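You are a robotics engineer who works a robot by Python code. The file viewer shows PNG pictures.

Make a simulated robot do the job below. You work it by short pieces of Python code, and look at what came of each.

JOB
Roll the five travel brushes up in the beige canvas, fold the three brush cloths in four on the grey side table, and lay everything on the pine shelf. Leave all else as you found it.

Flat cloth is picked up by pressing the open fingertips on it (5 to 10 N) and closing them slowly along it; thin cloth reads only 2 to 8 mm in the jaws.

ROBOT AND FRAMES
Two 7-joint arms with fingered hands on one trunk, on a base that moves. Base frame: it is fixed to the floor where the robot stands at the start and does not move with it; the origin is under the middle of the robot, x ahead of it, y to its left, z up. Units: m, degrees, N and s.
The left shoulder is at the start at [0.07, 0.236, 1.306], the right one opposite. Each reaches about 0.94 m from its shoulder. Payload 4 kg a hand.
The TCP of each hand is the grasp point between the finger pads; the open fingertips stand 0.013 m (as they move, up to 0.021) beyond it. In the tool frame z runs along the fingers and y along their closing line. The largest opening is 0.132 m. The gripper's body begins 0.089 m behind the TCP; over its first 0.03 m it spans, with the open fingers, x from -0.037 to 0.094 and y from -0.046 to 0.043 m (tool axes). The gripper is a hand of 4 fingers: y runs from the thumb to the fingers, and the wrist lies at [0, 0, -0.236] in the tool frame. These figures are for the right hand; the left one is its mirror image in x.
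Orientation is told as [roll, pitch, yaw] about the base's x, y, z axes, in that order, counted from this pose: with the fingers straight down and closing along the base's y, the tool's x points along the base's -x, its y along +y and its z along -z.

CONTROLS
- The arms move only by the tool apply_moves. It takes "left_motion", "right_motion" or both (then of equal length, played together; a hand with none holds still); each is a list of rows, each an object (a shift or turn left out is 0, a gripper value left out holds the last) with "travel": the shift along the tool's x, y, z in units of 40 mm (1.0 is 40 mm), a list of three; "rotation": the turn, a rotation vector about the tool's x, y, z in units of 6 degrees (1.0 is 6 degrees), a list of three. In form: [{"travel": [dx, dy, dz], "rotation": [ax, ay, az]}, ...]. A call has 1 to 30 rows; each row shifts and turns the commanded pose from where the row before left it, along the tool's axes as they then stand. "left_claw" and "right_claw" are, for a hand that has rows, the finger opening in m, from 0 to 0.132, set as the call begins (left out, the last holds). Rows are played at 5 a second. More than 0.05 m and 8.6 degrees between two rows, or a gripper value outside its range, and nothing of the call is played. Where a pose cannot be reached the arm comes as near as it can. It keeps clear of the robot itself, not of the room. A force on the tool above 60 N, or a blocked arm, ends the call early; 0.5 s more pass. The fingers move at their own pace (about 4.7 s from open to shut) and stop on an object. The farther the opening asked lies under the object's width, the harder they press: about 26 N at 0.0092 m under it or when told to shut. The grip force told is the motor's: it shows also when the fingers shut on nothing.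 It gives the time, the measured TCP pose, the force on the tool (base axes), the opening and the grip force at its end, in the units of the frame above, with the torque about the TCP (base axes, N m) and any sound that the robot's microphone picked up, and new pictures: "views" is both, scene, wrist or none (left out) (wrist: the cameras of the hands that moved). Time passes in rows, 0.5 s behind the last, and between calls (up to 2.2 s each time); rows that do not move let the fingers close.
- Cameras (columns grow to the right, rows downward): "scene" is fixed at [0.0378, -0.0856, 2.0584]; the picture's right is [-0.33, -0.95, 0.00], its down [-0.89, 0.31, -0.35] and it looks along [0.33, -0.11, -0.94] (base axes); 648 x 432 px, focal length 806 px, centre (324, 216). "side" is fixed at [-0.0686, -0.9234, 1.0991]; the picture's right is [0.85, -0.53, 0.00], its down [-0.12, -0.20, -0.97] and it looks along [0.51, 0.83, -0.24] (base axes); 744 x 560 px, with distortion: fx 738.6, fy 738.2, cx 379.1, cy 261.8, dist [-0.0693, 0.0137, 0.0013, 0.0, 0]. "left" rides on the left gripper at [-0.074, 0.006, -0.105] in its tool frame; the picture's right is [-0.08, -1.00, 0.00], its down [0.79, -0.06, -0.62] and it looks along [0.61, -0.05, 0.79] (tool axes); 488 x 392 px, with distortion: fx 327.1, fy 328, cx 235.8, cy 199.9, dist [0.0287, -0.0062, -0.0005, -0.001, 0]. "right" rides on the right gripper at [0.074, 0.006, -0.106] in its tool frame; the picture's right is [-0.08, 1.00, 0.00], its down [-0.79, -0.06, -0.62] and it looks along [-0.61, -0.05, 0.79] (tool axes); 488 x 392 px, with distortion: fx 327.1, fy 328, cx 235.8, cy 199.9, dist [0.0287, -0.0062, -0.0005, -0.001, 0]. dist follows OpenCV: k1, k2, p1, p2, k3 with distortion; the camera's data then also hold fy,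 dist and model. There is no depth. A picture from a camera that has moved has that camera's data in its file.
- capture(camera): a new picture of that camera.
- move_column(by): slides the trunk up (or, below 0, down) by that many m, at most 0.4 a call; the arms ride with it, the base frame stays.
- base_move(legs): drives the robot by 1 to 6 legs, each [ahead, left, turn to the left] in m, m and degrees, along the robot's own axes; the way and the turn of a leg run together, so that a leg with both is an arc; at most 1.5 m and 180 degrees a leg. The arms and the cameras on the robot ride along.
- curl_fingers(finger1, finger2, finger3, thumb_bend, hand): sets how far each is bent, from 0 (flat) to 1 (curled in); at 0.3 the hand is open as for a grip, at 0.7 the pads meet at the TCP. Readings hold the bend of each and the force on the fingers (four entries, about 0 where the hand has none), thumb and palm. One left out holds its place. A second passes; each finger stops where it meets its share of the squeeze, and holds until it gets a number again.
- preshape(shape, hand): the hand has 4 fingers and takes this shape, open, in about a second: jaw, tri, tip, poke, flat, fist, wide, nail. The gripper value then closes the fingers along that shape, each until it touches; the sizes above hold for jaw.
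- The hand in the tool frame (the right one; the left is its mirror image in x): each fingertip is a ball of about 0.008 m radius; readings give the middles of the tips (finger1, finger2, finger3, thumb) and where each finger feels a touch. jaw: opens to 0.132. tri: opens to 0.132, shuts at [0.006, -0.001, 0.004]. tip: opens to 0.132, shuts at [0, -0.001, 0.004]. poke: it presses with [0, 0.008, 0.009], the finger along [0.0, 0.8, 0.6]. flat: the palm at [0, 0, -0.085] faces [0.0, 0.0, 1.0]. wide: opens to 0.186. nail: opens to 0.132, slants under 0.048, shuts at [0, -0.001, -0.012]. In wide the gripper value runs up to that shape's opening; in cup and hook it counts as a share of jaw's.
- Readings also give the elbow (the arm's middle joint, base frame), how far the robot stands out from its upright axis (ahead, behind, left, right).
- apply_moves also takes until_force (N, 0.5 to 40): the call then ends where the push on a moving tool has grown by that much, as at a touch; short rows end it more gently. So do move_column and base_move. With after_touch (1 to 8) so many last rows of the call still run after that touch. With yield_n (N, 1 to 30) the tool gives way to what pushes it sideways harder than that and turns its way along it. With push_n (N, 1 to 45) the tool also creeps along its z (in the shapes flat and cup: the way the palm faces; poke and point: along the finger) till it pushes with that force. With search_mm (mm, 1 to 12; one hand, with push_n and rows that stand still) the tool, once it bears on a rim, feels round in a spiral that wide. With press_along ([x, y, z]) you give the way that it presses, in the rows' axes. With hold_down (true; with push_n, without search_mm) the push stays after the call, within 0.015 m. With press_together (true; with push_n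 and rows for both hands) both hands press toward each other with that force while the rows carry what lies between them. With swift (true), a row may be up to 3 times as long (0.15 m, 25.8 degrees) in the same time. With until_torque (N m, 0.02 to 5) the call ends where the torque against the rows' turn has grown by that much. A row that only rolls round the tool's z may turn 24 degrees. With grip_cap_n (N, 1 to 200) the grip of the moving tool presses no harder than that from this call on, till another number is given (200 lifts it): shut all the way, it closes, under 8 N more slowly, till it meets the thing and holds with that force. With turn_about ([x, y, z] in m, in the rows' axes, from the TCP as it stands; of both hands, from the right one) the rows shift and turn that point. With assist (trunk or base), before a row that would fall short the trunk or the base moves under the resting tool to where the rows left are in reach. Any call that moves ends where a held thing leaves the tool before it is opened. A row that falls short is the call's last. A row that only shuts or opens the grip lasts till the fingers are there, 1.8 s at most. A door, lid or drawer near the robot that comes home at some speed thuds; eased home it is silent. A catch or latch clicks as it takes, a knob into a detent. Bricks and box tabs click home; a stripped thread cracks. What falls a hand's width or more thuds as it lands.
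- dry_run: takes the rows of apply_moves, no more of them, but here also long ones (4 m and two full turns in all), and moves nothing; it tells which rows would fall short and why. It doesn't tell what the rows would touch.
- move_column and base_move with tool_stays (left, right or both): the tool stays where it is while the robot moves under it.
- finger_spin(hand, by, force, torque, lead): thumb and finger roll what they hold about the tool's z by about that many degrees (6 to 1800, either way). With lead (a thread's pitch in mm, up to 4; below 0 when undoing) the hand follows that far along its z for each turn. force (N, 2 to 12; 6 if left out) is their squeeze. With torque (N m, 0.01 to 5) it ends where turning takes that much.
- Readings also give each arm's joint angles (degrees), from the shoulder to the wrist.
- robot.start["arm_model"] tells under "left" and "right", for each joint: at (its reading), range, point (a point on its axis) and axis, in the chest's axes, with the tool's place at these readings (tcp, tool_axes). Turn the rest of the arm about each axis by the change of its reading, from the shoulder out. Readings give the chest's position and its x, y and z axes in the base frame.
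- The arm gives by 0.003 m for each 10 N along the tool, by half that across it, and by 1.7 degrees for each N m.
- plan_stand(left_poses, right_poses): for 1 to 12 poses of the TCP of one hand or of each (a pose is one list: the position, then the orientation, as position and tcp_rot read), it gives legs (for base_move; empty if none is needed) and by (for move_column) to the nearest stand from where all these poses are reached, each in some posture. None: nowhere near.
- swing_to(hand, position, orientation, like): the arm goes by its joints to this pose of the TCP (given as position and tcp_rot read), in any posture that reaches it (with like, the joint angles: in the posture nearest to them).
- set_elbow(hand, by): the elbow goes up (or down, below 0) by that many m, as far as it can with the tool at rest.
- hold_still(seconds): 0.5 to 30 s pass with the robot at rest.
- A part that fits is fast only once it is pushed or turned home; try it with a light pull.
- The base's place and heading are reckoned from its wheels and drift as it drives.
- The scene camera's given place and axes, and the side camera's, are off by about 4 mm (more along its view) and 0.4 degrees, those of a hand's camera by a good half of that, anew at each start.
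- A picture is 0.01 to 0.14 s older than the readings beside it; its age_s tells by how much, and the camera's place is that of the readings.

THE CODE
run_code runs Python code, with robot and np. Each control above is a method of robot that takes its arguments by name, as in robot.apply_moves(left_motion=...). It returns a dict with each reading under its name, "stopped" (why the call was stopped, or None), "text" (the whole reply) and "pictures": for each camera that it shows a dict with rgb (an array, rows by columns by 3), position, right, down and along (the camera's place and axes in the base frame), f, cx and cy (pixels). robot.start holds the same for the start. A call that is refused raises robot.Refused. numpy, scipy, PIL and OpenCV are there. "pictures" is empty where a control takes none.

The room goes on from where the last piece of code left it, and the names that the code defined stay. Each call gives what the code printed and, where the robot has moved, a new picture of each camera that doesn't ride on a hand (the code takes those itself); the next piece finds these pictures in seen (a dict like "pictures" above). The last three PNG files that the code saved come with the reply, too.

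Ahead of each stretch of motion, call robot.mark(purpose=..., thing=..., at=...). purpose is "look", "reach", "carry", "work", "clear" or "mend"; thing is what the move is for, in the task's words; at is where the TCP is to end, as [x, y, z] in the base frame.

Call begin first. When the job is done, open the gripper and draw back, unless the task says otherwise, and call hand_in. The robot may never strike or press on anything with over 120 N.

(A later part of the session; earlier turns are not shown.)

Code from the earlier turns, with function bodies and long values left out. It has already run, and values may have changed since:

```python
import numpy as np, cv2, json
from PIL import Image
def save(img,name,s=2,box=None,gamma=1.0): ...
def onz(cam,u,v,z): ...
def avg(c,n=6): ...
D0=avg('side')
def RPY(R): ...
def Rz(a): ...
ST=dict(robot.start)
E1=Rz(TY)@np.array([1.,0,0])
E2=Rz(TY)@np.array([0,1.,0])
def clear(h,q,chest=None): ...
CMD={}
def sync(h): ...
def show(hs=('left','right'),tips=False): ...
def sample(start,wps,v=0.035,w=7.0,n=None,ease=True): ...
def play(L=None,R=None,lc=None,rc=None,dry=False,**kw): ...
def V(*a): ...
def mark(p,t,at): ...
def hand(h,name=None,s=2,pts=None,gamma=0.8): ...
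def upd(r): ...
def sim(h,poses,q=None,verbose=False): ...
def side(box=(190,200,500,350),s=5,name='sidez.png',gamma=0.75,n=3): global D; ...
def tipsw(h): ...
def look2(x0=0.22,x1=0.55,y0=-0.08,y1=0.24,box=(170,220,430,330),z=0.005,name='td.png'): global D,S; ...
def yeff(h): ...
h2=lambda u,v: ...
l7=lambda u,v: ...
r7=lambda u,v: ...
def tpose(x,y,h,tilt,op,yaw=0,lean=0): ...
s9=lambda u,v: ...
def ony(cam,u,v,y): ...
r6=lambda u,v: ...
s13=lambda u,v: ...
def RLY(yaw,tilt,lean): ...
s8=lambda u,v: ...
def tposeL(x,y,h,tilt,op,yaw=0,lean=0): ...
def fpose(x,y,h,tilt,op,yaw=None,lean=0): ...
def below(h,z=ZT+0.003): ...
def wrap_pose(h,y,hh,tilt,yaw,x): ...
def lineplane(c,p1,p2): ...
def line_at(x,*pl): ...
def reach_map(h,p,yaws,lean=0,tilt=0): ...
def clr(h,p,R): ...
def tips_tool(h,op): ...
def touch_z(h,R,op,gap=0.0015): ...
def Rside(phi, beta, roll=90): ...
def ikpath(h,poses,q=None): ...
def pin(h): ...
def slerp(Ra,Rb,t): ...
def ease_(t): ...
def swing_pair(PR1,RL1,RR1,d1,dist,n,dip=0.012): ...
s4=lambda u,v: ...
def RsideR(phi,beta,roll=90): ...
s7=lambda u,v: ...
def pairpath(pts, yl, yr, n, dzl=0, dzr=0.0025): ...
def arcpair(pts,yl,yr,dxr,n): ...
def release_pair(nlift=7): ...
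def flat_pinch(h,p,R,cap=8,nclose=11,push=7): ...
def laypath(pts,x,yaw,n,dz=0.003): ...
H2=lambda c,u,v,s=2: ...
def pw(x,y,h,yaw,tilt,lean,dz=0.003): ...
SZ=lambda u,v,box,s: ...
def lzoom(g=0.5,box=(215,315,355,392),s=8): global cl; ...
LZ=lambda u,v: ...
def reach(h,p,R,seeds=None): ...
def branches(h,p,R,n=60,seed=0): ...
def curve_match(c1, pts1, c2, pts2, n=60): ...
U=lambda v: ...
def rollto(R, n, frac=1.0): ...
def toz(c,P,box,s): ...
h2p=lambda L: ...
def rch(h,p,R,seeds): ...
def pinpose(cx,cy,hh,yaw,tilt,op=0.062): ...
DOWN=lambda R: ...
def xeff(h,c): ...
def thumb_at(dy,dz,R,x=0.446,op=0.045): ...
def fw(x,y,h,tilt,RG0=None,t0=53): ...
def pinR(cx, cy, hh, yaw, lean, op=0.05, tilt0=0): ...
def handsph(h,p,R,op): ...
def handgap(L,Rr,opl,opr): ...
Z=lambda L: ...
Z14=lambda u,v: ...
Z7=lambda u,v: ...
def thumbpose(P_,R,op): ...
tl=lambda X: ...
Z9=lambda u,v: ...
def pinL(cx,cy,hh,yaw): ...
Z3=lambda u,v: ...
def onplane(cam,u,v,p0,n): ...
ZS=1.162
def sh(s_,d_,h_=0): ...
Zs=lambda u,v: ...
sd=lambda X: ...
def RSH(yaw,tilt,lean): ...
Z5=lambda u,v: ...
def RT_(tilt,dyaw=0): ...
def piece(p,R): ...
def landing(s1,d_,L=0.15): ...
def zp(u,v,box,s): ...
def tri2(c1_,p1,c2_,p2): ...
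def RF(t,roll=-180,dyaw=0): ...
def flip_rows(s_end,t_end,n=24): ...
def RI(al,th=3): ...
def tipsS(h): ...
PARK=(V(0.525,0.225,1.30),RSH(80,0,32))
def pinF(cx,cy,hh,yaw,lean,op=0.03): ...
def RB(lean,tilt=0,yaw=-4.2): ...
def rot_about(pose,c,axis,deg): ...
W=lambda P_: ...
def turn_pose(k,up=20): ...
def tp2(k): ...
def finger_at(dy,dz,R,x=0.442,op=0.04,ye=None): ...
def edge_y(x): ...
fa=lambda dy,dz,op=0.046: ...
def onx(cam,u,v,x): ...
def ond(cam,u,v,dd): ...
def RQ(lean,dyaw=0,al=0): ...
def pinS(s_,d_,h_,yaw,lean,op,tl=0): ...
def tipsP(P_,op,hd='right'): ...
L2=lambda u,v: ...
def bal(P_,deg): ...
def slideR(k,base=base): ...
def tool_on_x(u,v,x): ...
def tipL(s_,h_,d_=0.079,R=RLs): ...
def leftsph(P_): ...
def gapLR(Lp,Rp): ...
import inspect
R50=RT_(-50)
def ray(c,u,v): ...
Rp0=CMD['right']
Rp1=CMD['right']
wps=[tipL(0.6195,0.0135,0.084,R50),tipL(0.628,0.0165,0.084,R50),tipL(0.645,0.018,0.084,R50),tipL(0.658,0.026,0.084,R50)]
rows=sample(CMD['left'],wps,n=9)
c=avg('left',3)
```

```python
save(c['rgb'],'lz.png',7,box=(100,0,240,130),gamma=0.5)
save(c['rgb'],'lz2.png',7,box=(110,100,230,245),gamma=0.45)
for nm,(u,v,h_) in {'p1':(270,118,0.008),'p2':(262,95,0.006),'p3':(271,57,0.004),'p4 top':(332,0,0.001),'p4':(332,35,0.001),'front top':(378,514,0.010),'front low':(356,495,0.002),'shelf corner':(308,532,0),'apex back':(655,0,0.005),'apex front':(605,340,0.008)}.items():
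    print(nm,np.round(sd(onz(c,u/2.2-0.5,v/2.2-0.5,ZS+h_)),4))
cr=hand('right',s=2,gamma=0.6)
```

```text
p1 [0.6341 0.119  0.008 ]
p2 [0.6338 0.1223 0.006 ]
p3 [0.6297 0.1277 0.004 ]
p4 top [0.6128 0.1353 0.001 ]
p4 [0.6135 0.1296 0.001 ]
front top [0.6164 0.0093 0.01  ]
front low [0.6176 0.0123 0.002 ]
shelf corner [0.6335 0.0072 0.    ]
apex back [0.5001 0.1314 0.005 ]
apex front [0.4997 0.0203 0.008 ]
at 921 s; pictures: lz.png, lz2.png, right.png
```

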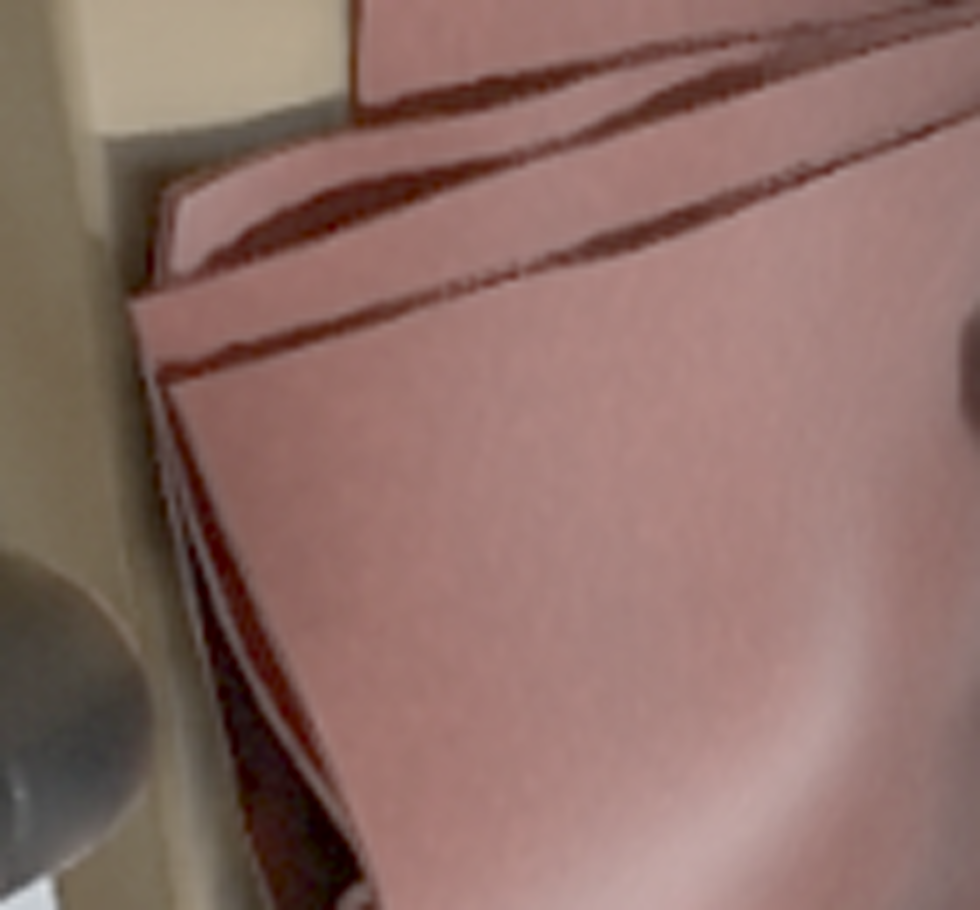

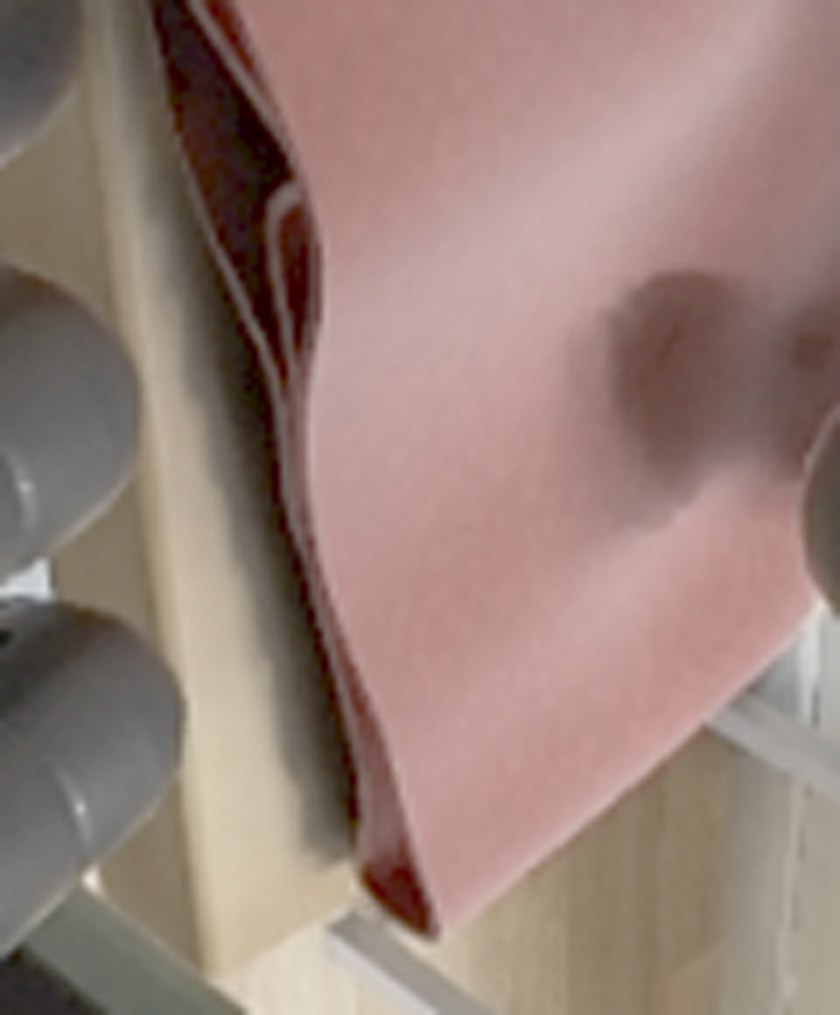

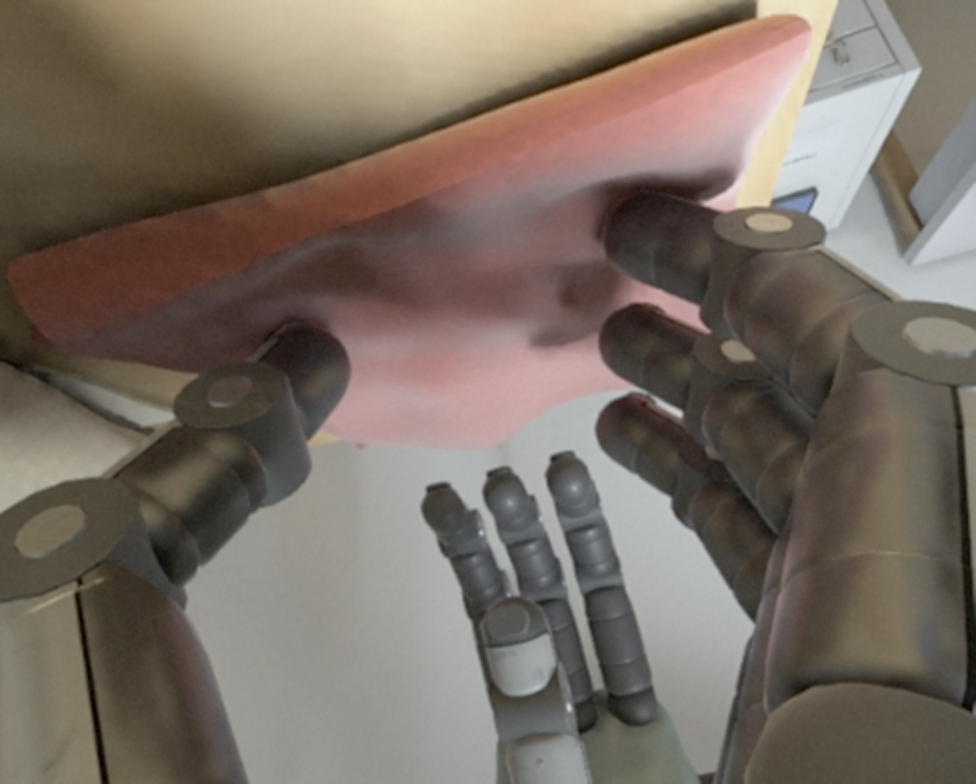

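```python
Rp2=CMD['right']
tgt=(Rp2[0]-0.08*V(*E2[:2],0)+0.002*V(*E1[:2],0),Rp2[1])
rows=sample(Rp2,[tgt],n=12)
play(R=rows,dry=True)
print(sim('right',rows,ST['right_joint angles']) if False else '')
mark('carry','red brush cloth',tgt[0])
r=play(R=rows,push_n=4,press_along=DOWN(Rp2[1]))
show();print(tipsS('right'))
c=avg('left',3);save(c['rgb'],'lz.png',2.2,gamma=0.55);side((340,0,520,80),6)
cr=hand('right',s=2,gamma=0.6)
```

```text
every row is in reach
right fingertips at the last pose, as now bent (base frame): [[0.605, 0.017, 1.171], [0.612, 0.035, 1.184], [0.618, 0.053, 1.196], [0.677, 0.018, 1.175]]

t 923.5 stopped None chest z 1.3046
left [0.6669, 0.1782, 1.2288] [-50.1, 0.1, -4.1] F [0.6, 1.4, 0.1] open 0.045 grip 0.0 ff [0.0, 0.0, 0.0, 0.0, 0.1, 0.0] q [119.0, 35.7, -124.8, 62.5, -41.4, 72.0, -125.8] cmd-meas [-0.2 -0.4  2.6] {'shelf': 0.122, 'wall': 0.053, 'table': 0.457}
right [0.6431, 0.0254, 1.1854] [10.1, -32.0, 70.4] F [0.2, 0.5, 4.5] open 0.0501 grip 0.1 ff [0.0, 0.0, 0.0, 0.0, 0.1, 0.1] q [111.0, 18.8, -100.9, 70.1, -60.9, 38.0, -8.2] cmd-meas [0. 0. 0.] {'shelf': 0.054, 'wall': 0.111, 'table': 0.416}
[[0.4657 0.0344 0.0116]
 [0.4832 0.0399 0.0243]
 [0.5026 0.0445 0.0361]
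 [0.4709 0.1049 0.0159]]
at 923 s; pictures: scene, side, lz.png, sidez.png, right.png
```

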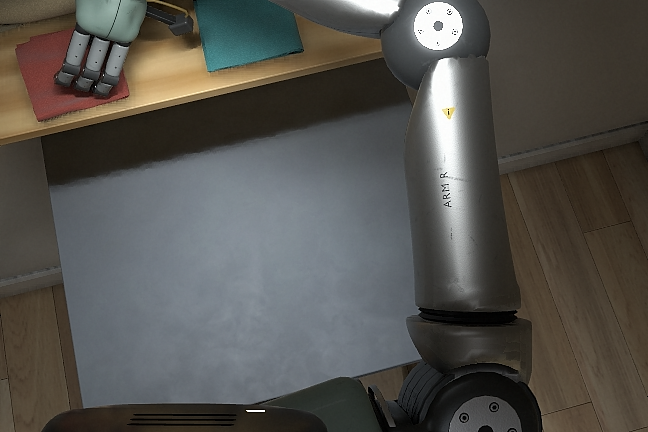

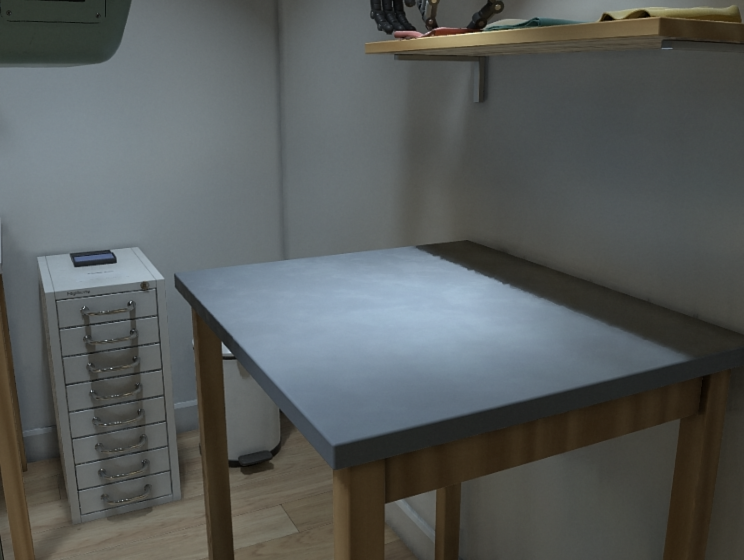

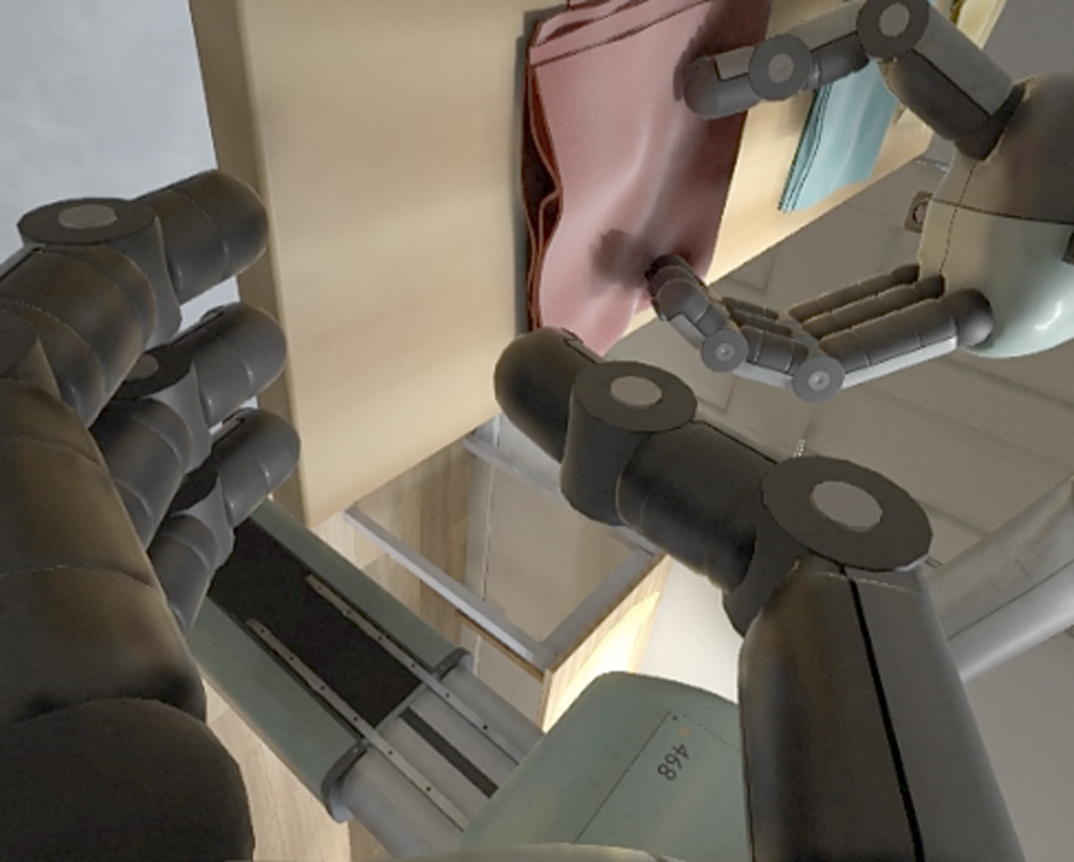

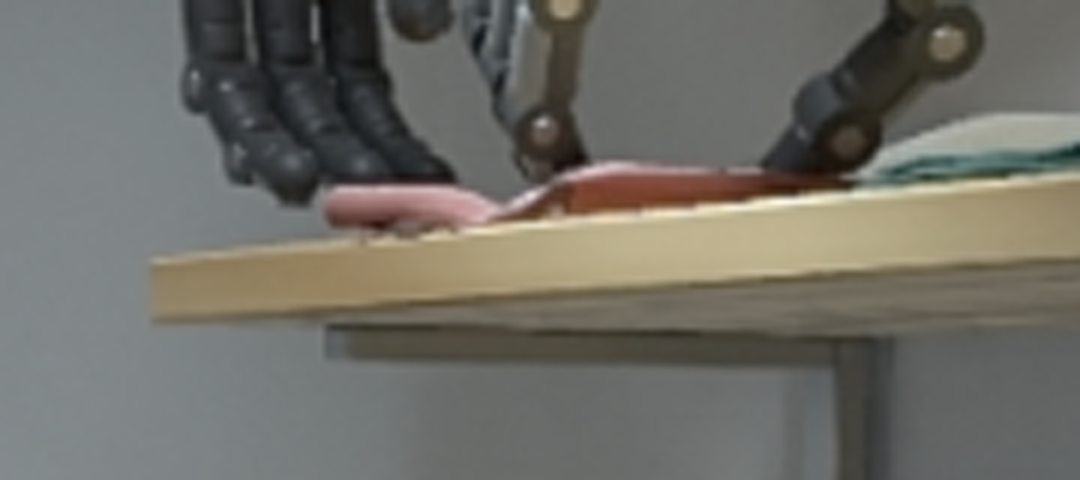

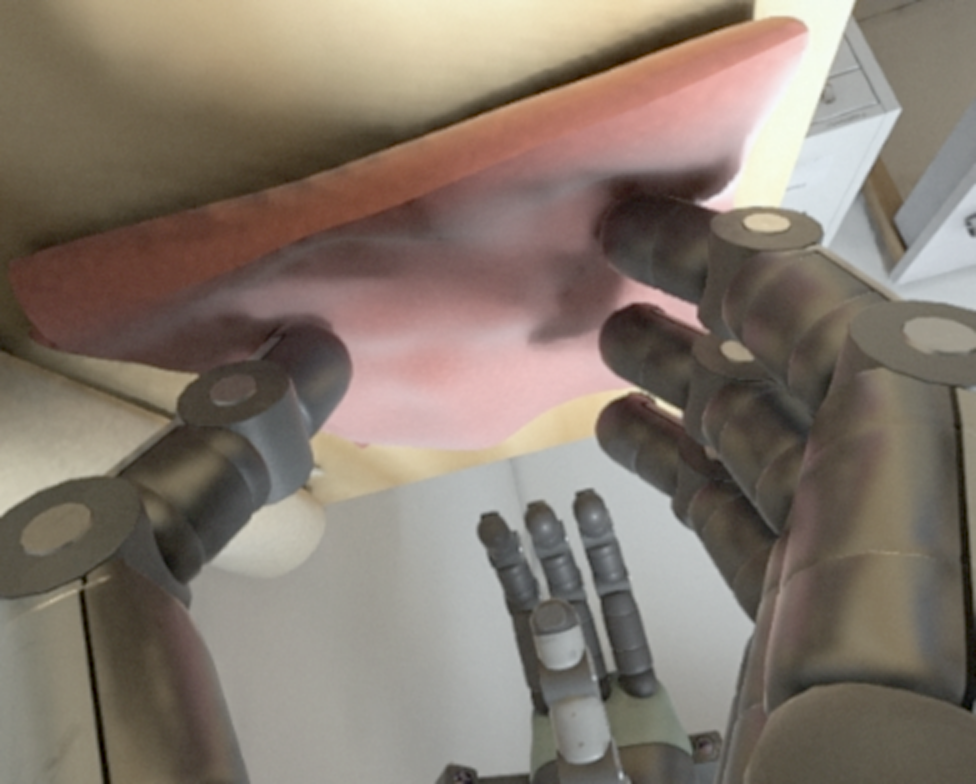

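```python
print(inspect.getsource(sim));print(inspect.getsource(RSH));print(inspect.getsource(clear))
print(PARK[0],RPY(PARK[1]))
Lc=CMD['left'];Rc=CMD['right']
Lw=[(Lc[0]+V(-0.02,0.01,0.03),Lc[1]),(V(0.585,0.215,1.295),slerp(Lc[1],PARK[1],0.5)),PARK]
Lrows=sample(Lc,Lw,v=0.03,w=7)
print(len(Lrows));sim('left',Lrows,ST['left_joint angles'])
```

```text
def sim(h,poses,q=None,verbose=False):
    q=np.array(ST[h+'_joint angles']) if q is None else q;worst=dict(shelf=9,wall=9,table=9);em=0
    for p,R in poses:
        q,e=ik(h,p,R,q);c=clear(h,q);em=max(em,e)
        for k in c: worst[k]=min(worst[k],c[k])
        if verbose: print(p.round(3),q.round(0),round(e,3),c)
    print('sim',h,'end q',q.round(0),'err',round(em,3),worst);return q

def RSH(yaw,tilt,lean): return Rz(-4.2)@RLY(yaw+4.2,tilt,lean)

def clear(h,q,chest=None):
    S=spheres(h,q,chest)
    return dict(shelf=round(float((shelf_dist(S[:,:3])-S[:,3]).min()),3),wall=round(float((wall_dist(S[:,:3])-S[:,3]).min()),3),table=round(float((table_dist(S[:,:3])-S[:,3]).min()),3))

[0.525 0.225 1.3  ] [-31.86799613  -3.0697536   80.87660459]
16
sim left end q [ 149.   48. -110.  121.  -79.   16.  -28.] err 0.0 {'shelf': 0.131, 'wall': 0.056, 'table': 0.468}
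at 923 s; pictures: none, as the robot has not moved
```

```python
Rend=(V(0.46,-0.10,1.26),Rz(-15)@Rc[1])
Rw=[(Rc[0]+V(0,0,0.028),Rc[1]),(Rc[0]+V(-0.03,-0.01,0.06),Rc[1]),(V(0.54,-0.04,1.262),slerp(Rc[1],Rend[1],0.5)),Rend]
n=17
Lrows=sample(Lc,Lw,n=n);Rrows=sample(Rc,Rw,n=n)
sim('right',Rrows);sim('left',Lrows)
print([handgap(a,b,0.1,0.1)[0] for a,b in zip(Lrows,Rrows)])
print(np.round([r_[0] for r_ in Rrows[:6]],3))
play(L=Lrows,R=Rrows,dry=True)
```

```text
sim right end q [120.  55. -85. 121. -69.  31.  24.] err 0.0 {'shelf': 0.06, 'wall': 0.107, 'table': 0.422}
sim left end q [ 148.   48. -110.  121.  -79.   15.  -28.] err 0.0 {'shelf': 0.132, 'wall': 0.056, 'table': 0.468}
[0.104, 0.106, 0.104, 0.109, 0.119, 0.131, 0.146, 0.161, 0.176, 0.192, 0.208, 0.221, 0.224, 0.225, 0.225, 0.226, 0.227]
[[0.643 0.025 1.193]
 [0.643 0.025 1.208]
 [0.639 0.024 1.224]
 [0.628 0.021 1.236]
 [0.614 0.016 1.245]
 [0.6   0.008 1.251]]
every row is in reach
left fingertips at the last pose, as now bent (base frame): [[0.488, 0.256, 1.267], [0.485, 0.233, 1.266], [0.481, 0.211, 1.265], [0.528, 0.225, 1.299]]
right fingertips at the last pose, as now bent (base frame): [[0.422, -0.098, 1.245], [0.433, -0.083, 1.258], [0.444, -0.067, 1.27], [0.49, -0.116, 1.25]]
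at 923 s; pictures: scene, side
```

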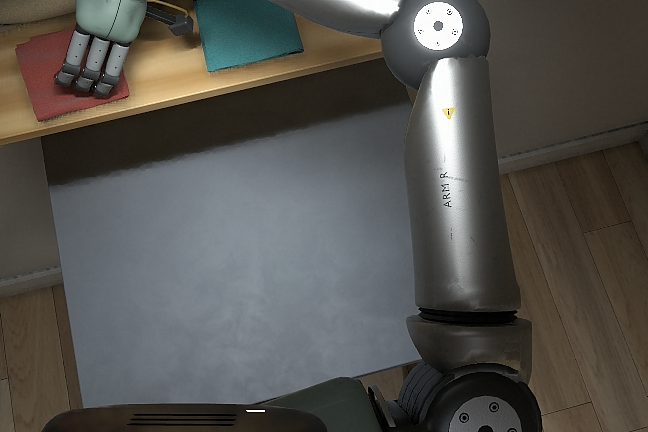

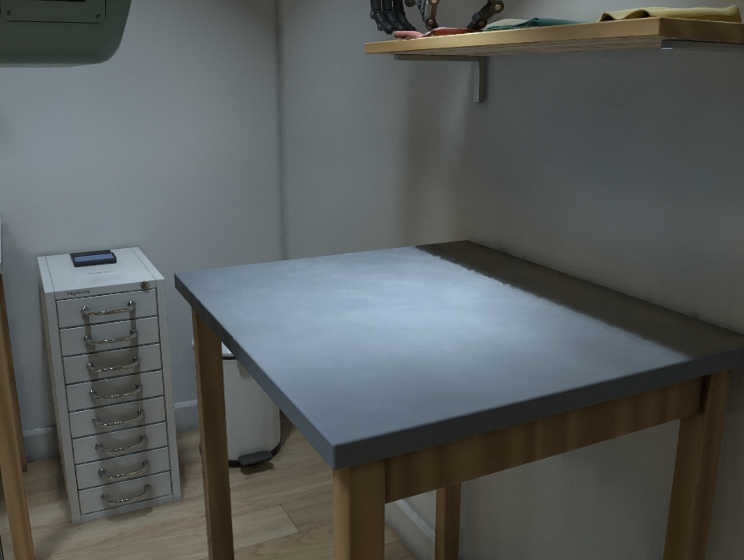

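```python
mark('clear','red brush cloth',Rend[0])
r=play(L=Lrows[:4],R=Rrows[:4])
show()
c=avg('left',3);save(c['rgb'],'lz.png',2.2,gamma=0.6);side((340,0,520,80),6)
cr=hand('right',s=2,gamma=0.7)
```

```text
t 925.3 stopped None chest z 1.3046
left [0.6238, 0.1987, 1.2757] [-47.7, 1.5, 8.1] F [0.5, 1.0, -0.2] open 0.045 grip 0.1 ff [0.0, 0.0, 0.0, 0.0, 0.1, 0.1] q [127.9, 48.5, -118.1, 80.8, -49.5, 57.5, -113.9] cmd-meas [ 1.1 -0.2  1.8] {'shelf': 0.171, 'wall': 0.116, 'table': 0.473}
right [0.6266, 0.0202, 1.2346] [9.9, -31.9, 70.5] F [0.0, 0.1, -0.2] open 0.0498 grip 0.0 ff [0.0, 0.0, 0.0, 0.0, 0.0, 0.1] q [115.6, 19.9, -98.9, 71.8, -64.7, 40.4, -7.0] cmd-meas [1.1 0.5 1.7] {'shelf': 0.104, 'wall': 0.128, 'table': 0.464}
at 925 s; pictures: scene, side, lz.png, sidez.png, right.png
```

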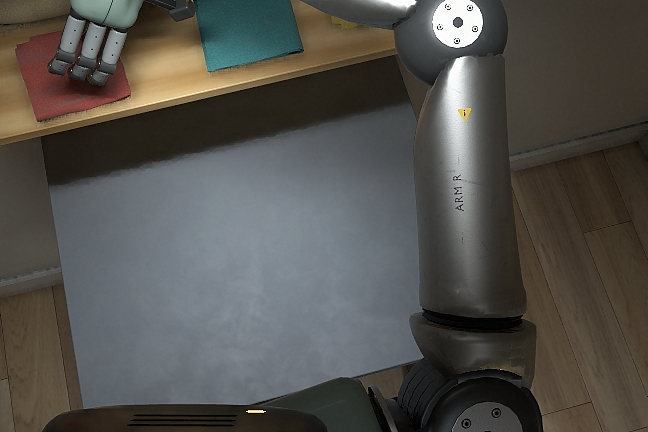

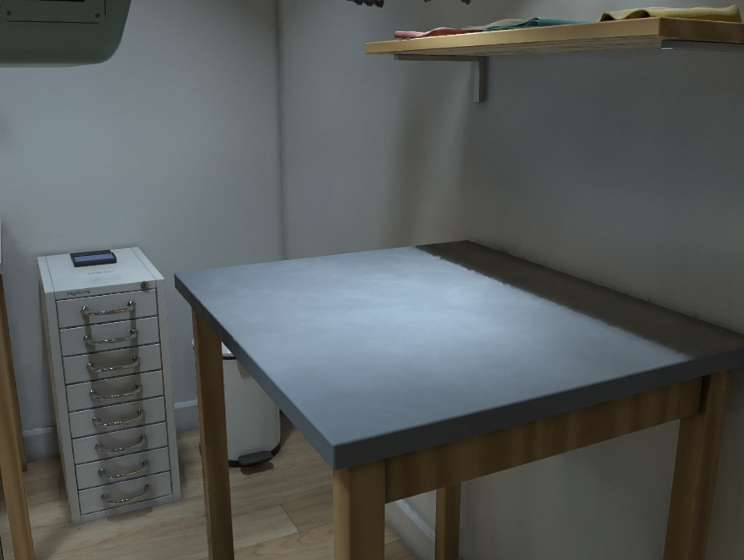

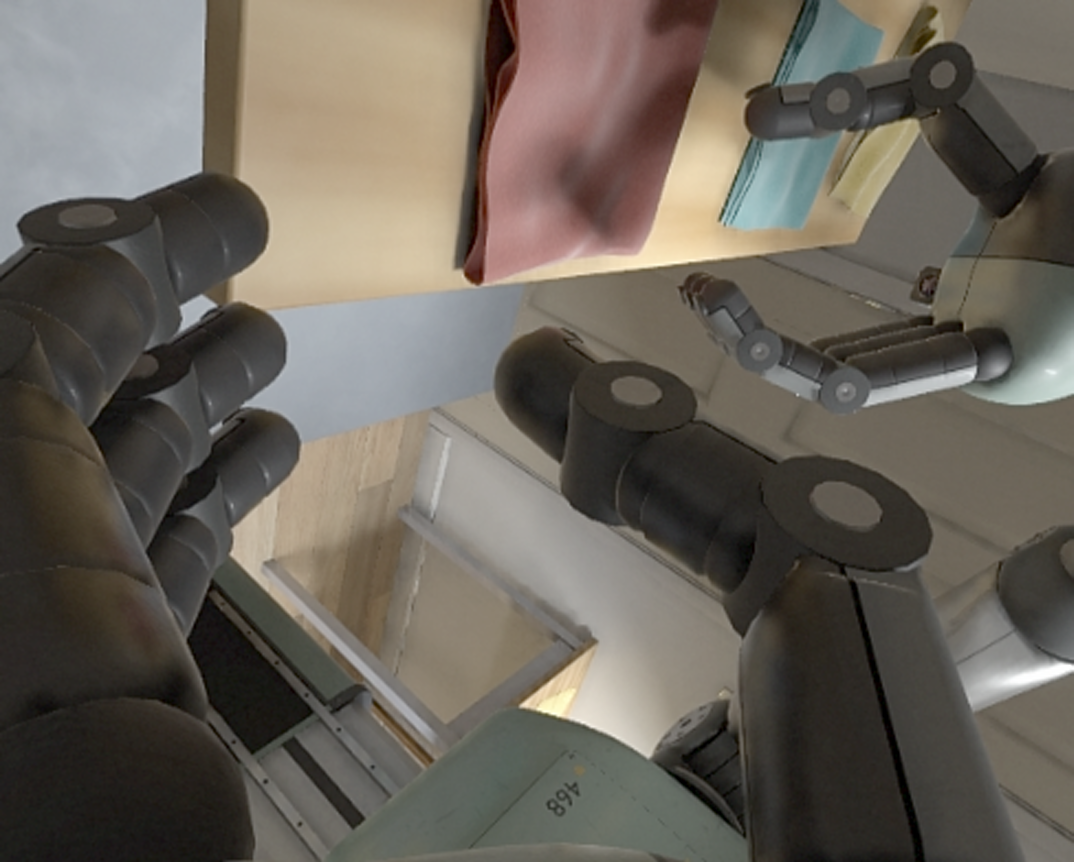

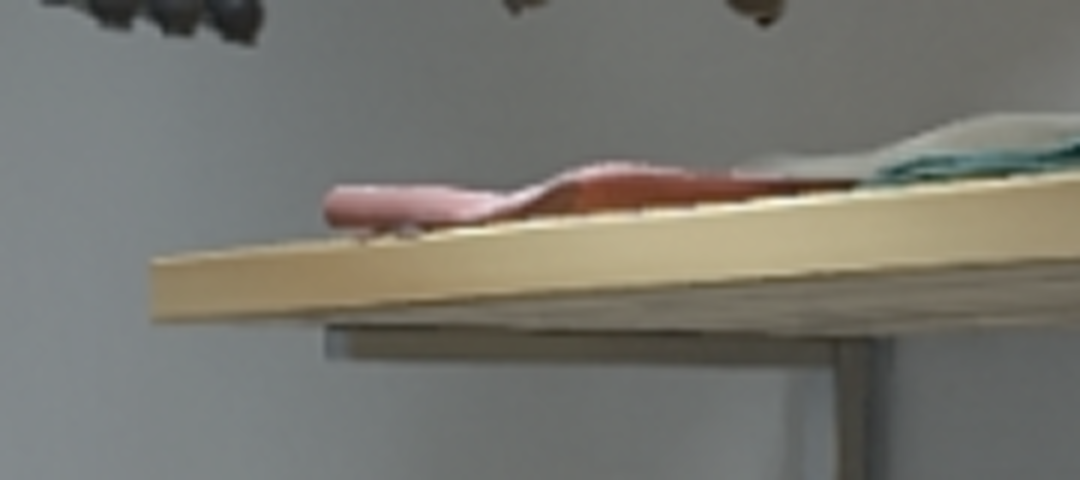

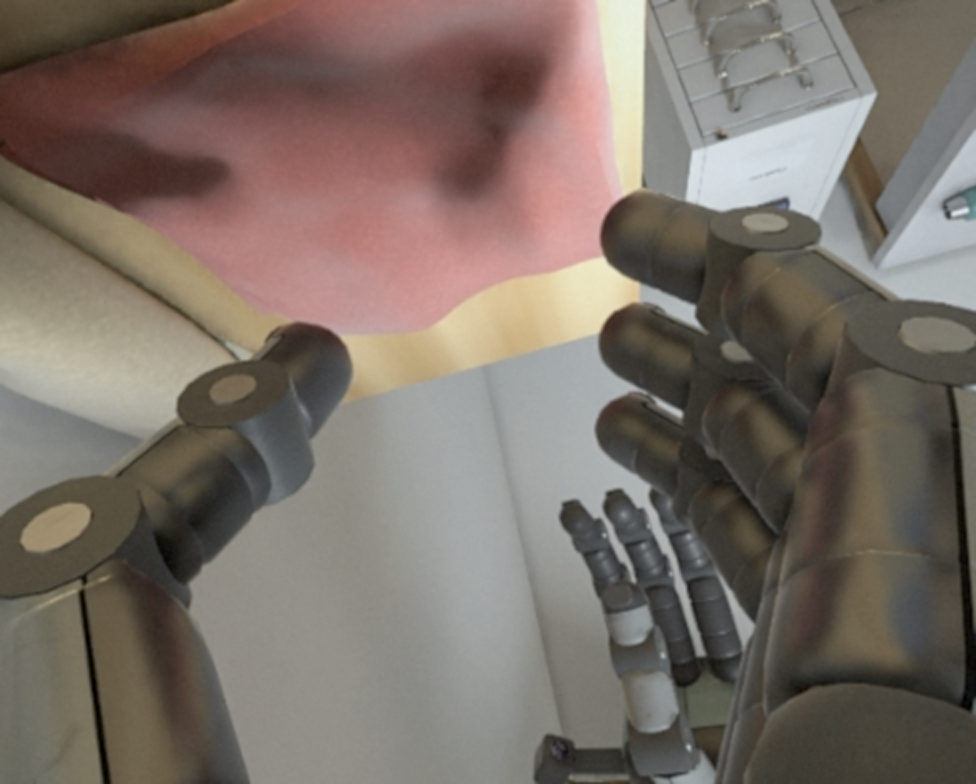

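```python
mark('clear','red brush cloth',Rend[0])
r=play(L=Lrows[4:],R=Rrows[4:],lc=0.12,rc=0.12)
show()
c=avg('left',4);save(c['rgb'],'lz.png',2.2,gamma=0.7)
S=avg('scene',4);save(S['rgb'],'sz.png',2.4,box=(0,0,480,160),gamma=0.7)
side((340,0,744,80),3)
```

```text
t 929.0 stopped None chest z 1.3048
left [0.5251, 0.225, 1.2975] [-31.8, -2.5, 80.9] F [-0.3, 0.6, -1.4] open 0.12 grip 0.1 ff [0.0, 0.0, 0.0, 0.0, 0.1, 0.0] q [152.1, 48.3, -115.2, 121.7, -75.4, 16.5, -27.7] cmd-meas [-0.1  0.   2.5] {'shelf': 0.216, 'wall': 0.306, 'table': 0.474}
right [0.4605, -0.1021, 1.2582] [9.9, -32.1, 55.8] F [-0.1, 0.1, -0.2] open 0.12 grip 0.1 ff [0.0, 0.0, 0.0, 0.1, 0.0, 0.0] q [119.4, 54.9, -83.9, 121.8, -69.2, 30.4, 24.4] cmd-meas [-0.5  2.1  1.8] {'shelf': 0.173, 'wall': 0.301, 'table': 0.465}
at 929 s; pictures: scene, side, lz.png, sz.png, sidez.png
```

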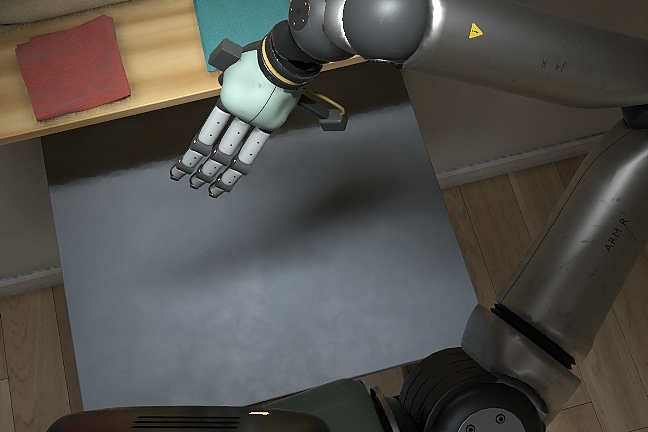

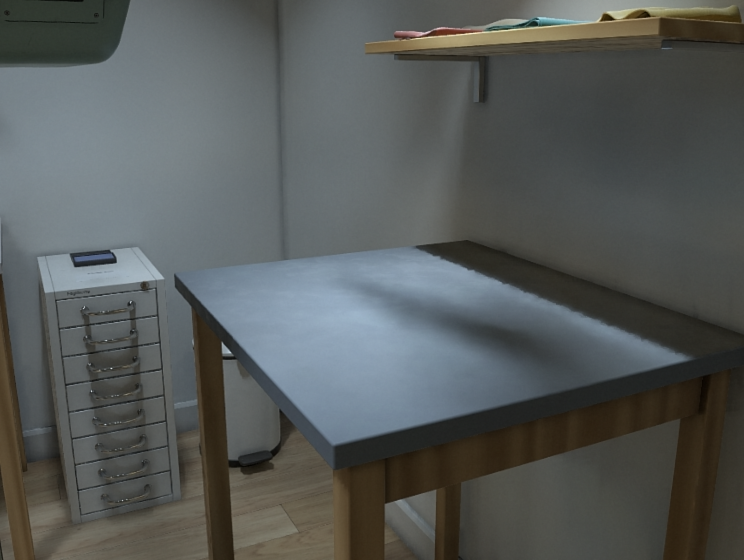

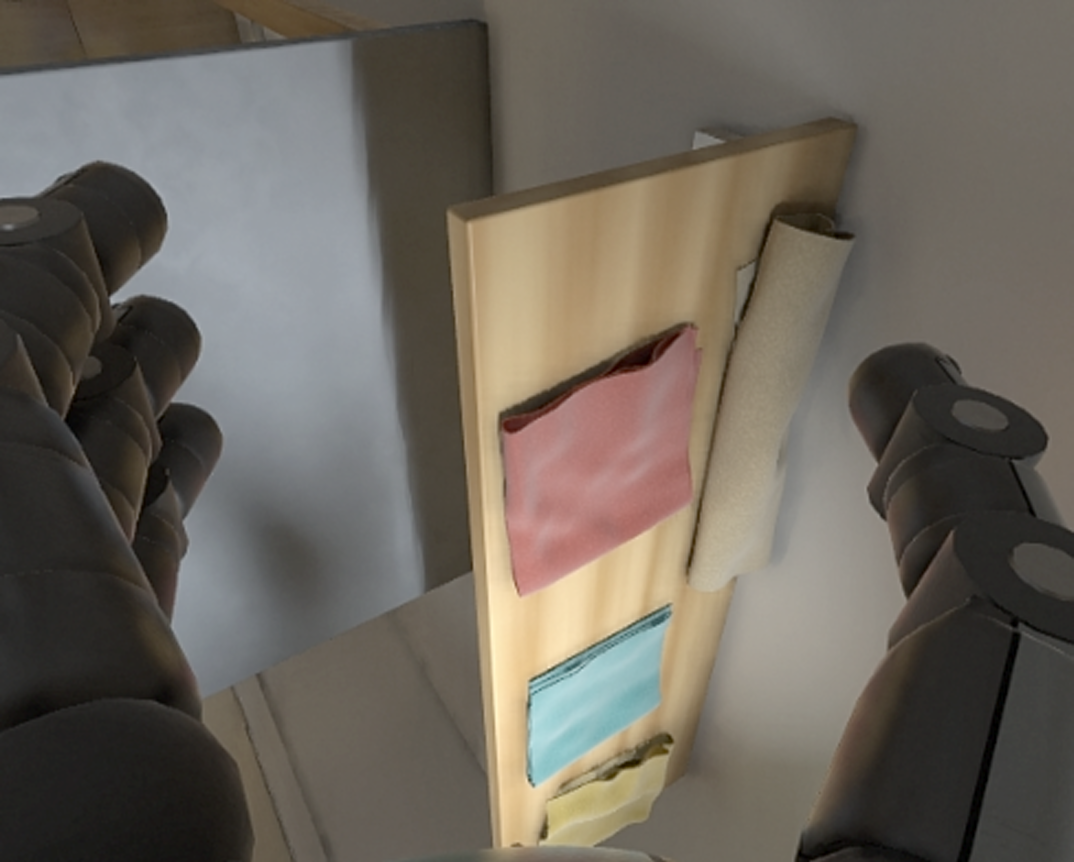

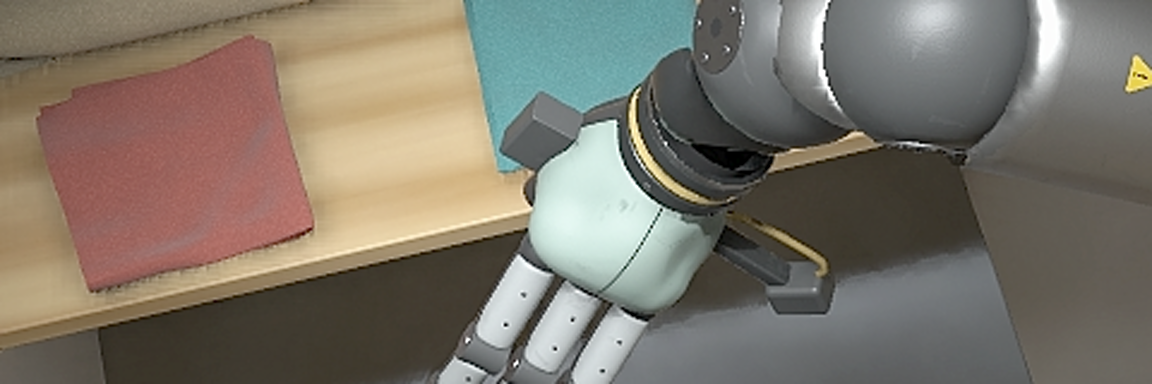

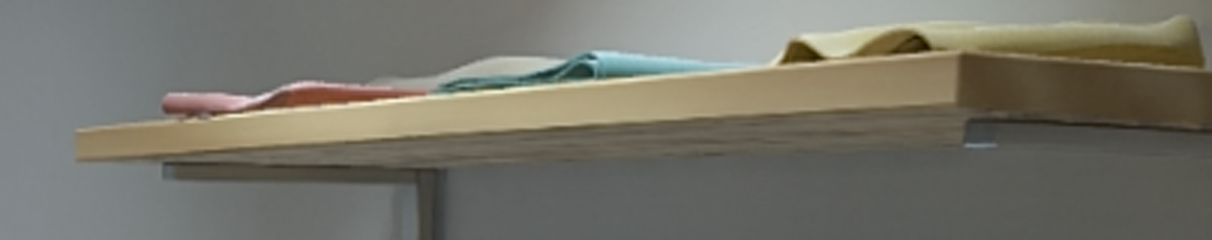

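```python
c=avg('left',6)
save(c['rgb'],'roll.png',5,box=(215,80,410,285),gamma=0.7)
save(c['rgb'],'yt.png',7,box=(220,260,350,392),gamma=0.9)
Dn=avg('side',4)
Image.fromarray(np.clip(255*(np.hstack([D0['rgb'],Dn['rgb']])/255.)**0.7,0,255).astype(np.uint8)).save('cmp.png')
```

```text
at 929 s; pictures: roll.png, yt.png, cmp.png
```

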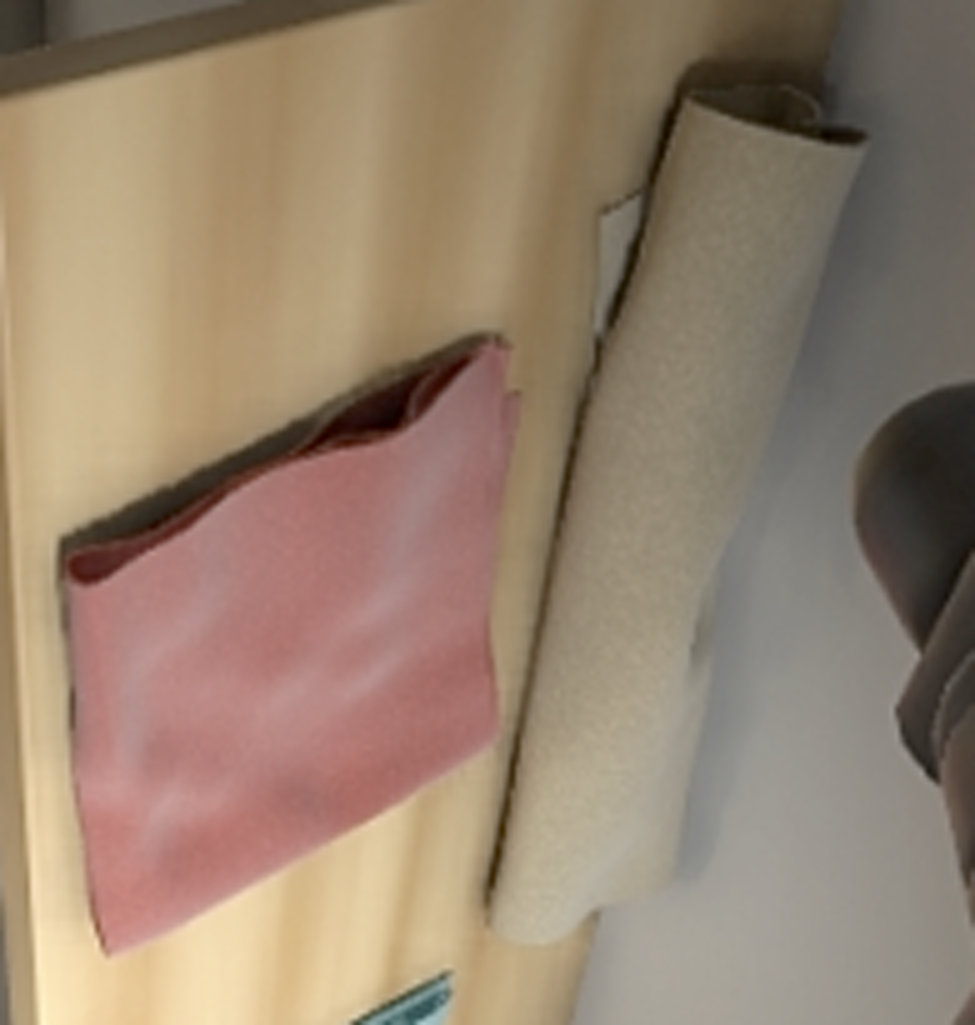

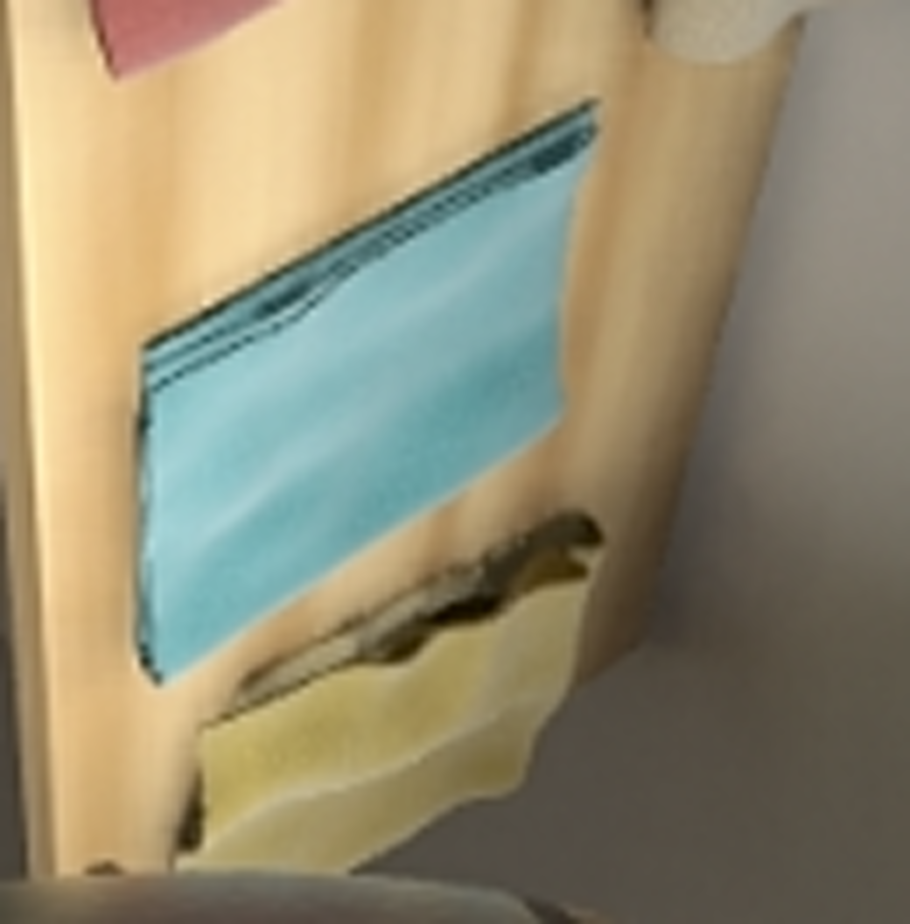

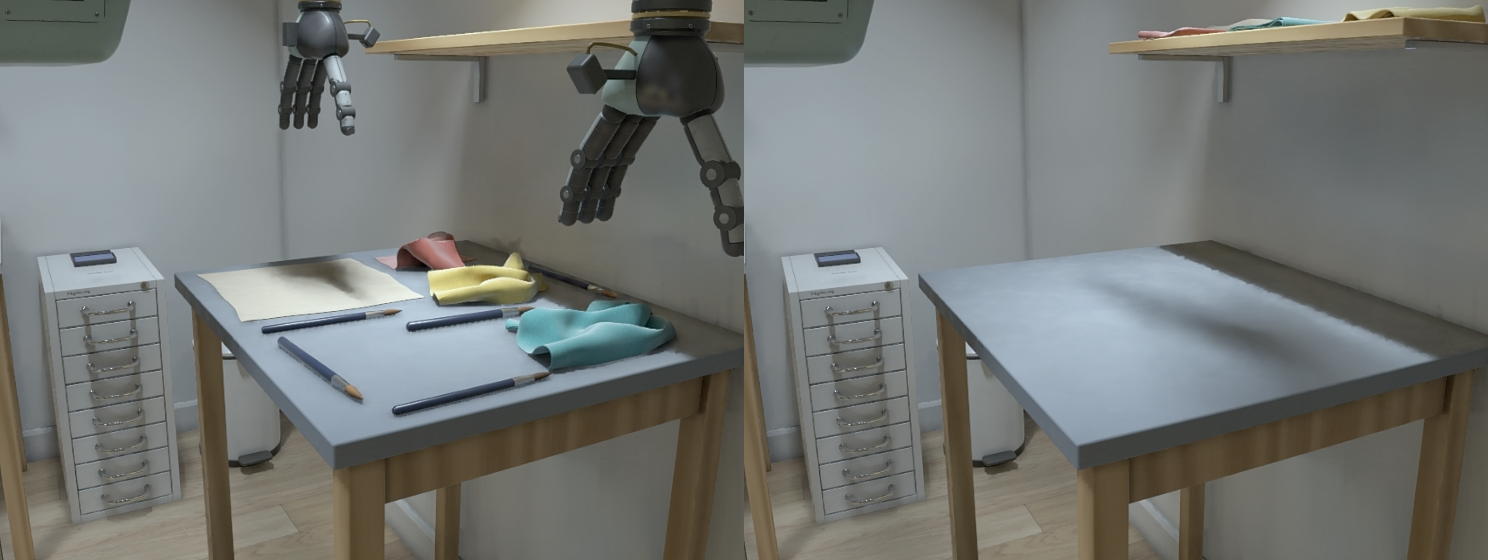

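Request:
hand_in()

```text
Handed in.
```

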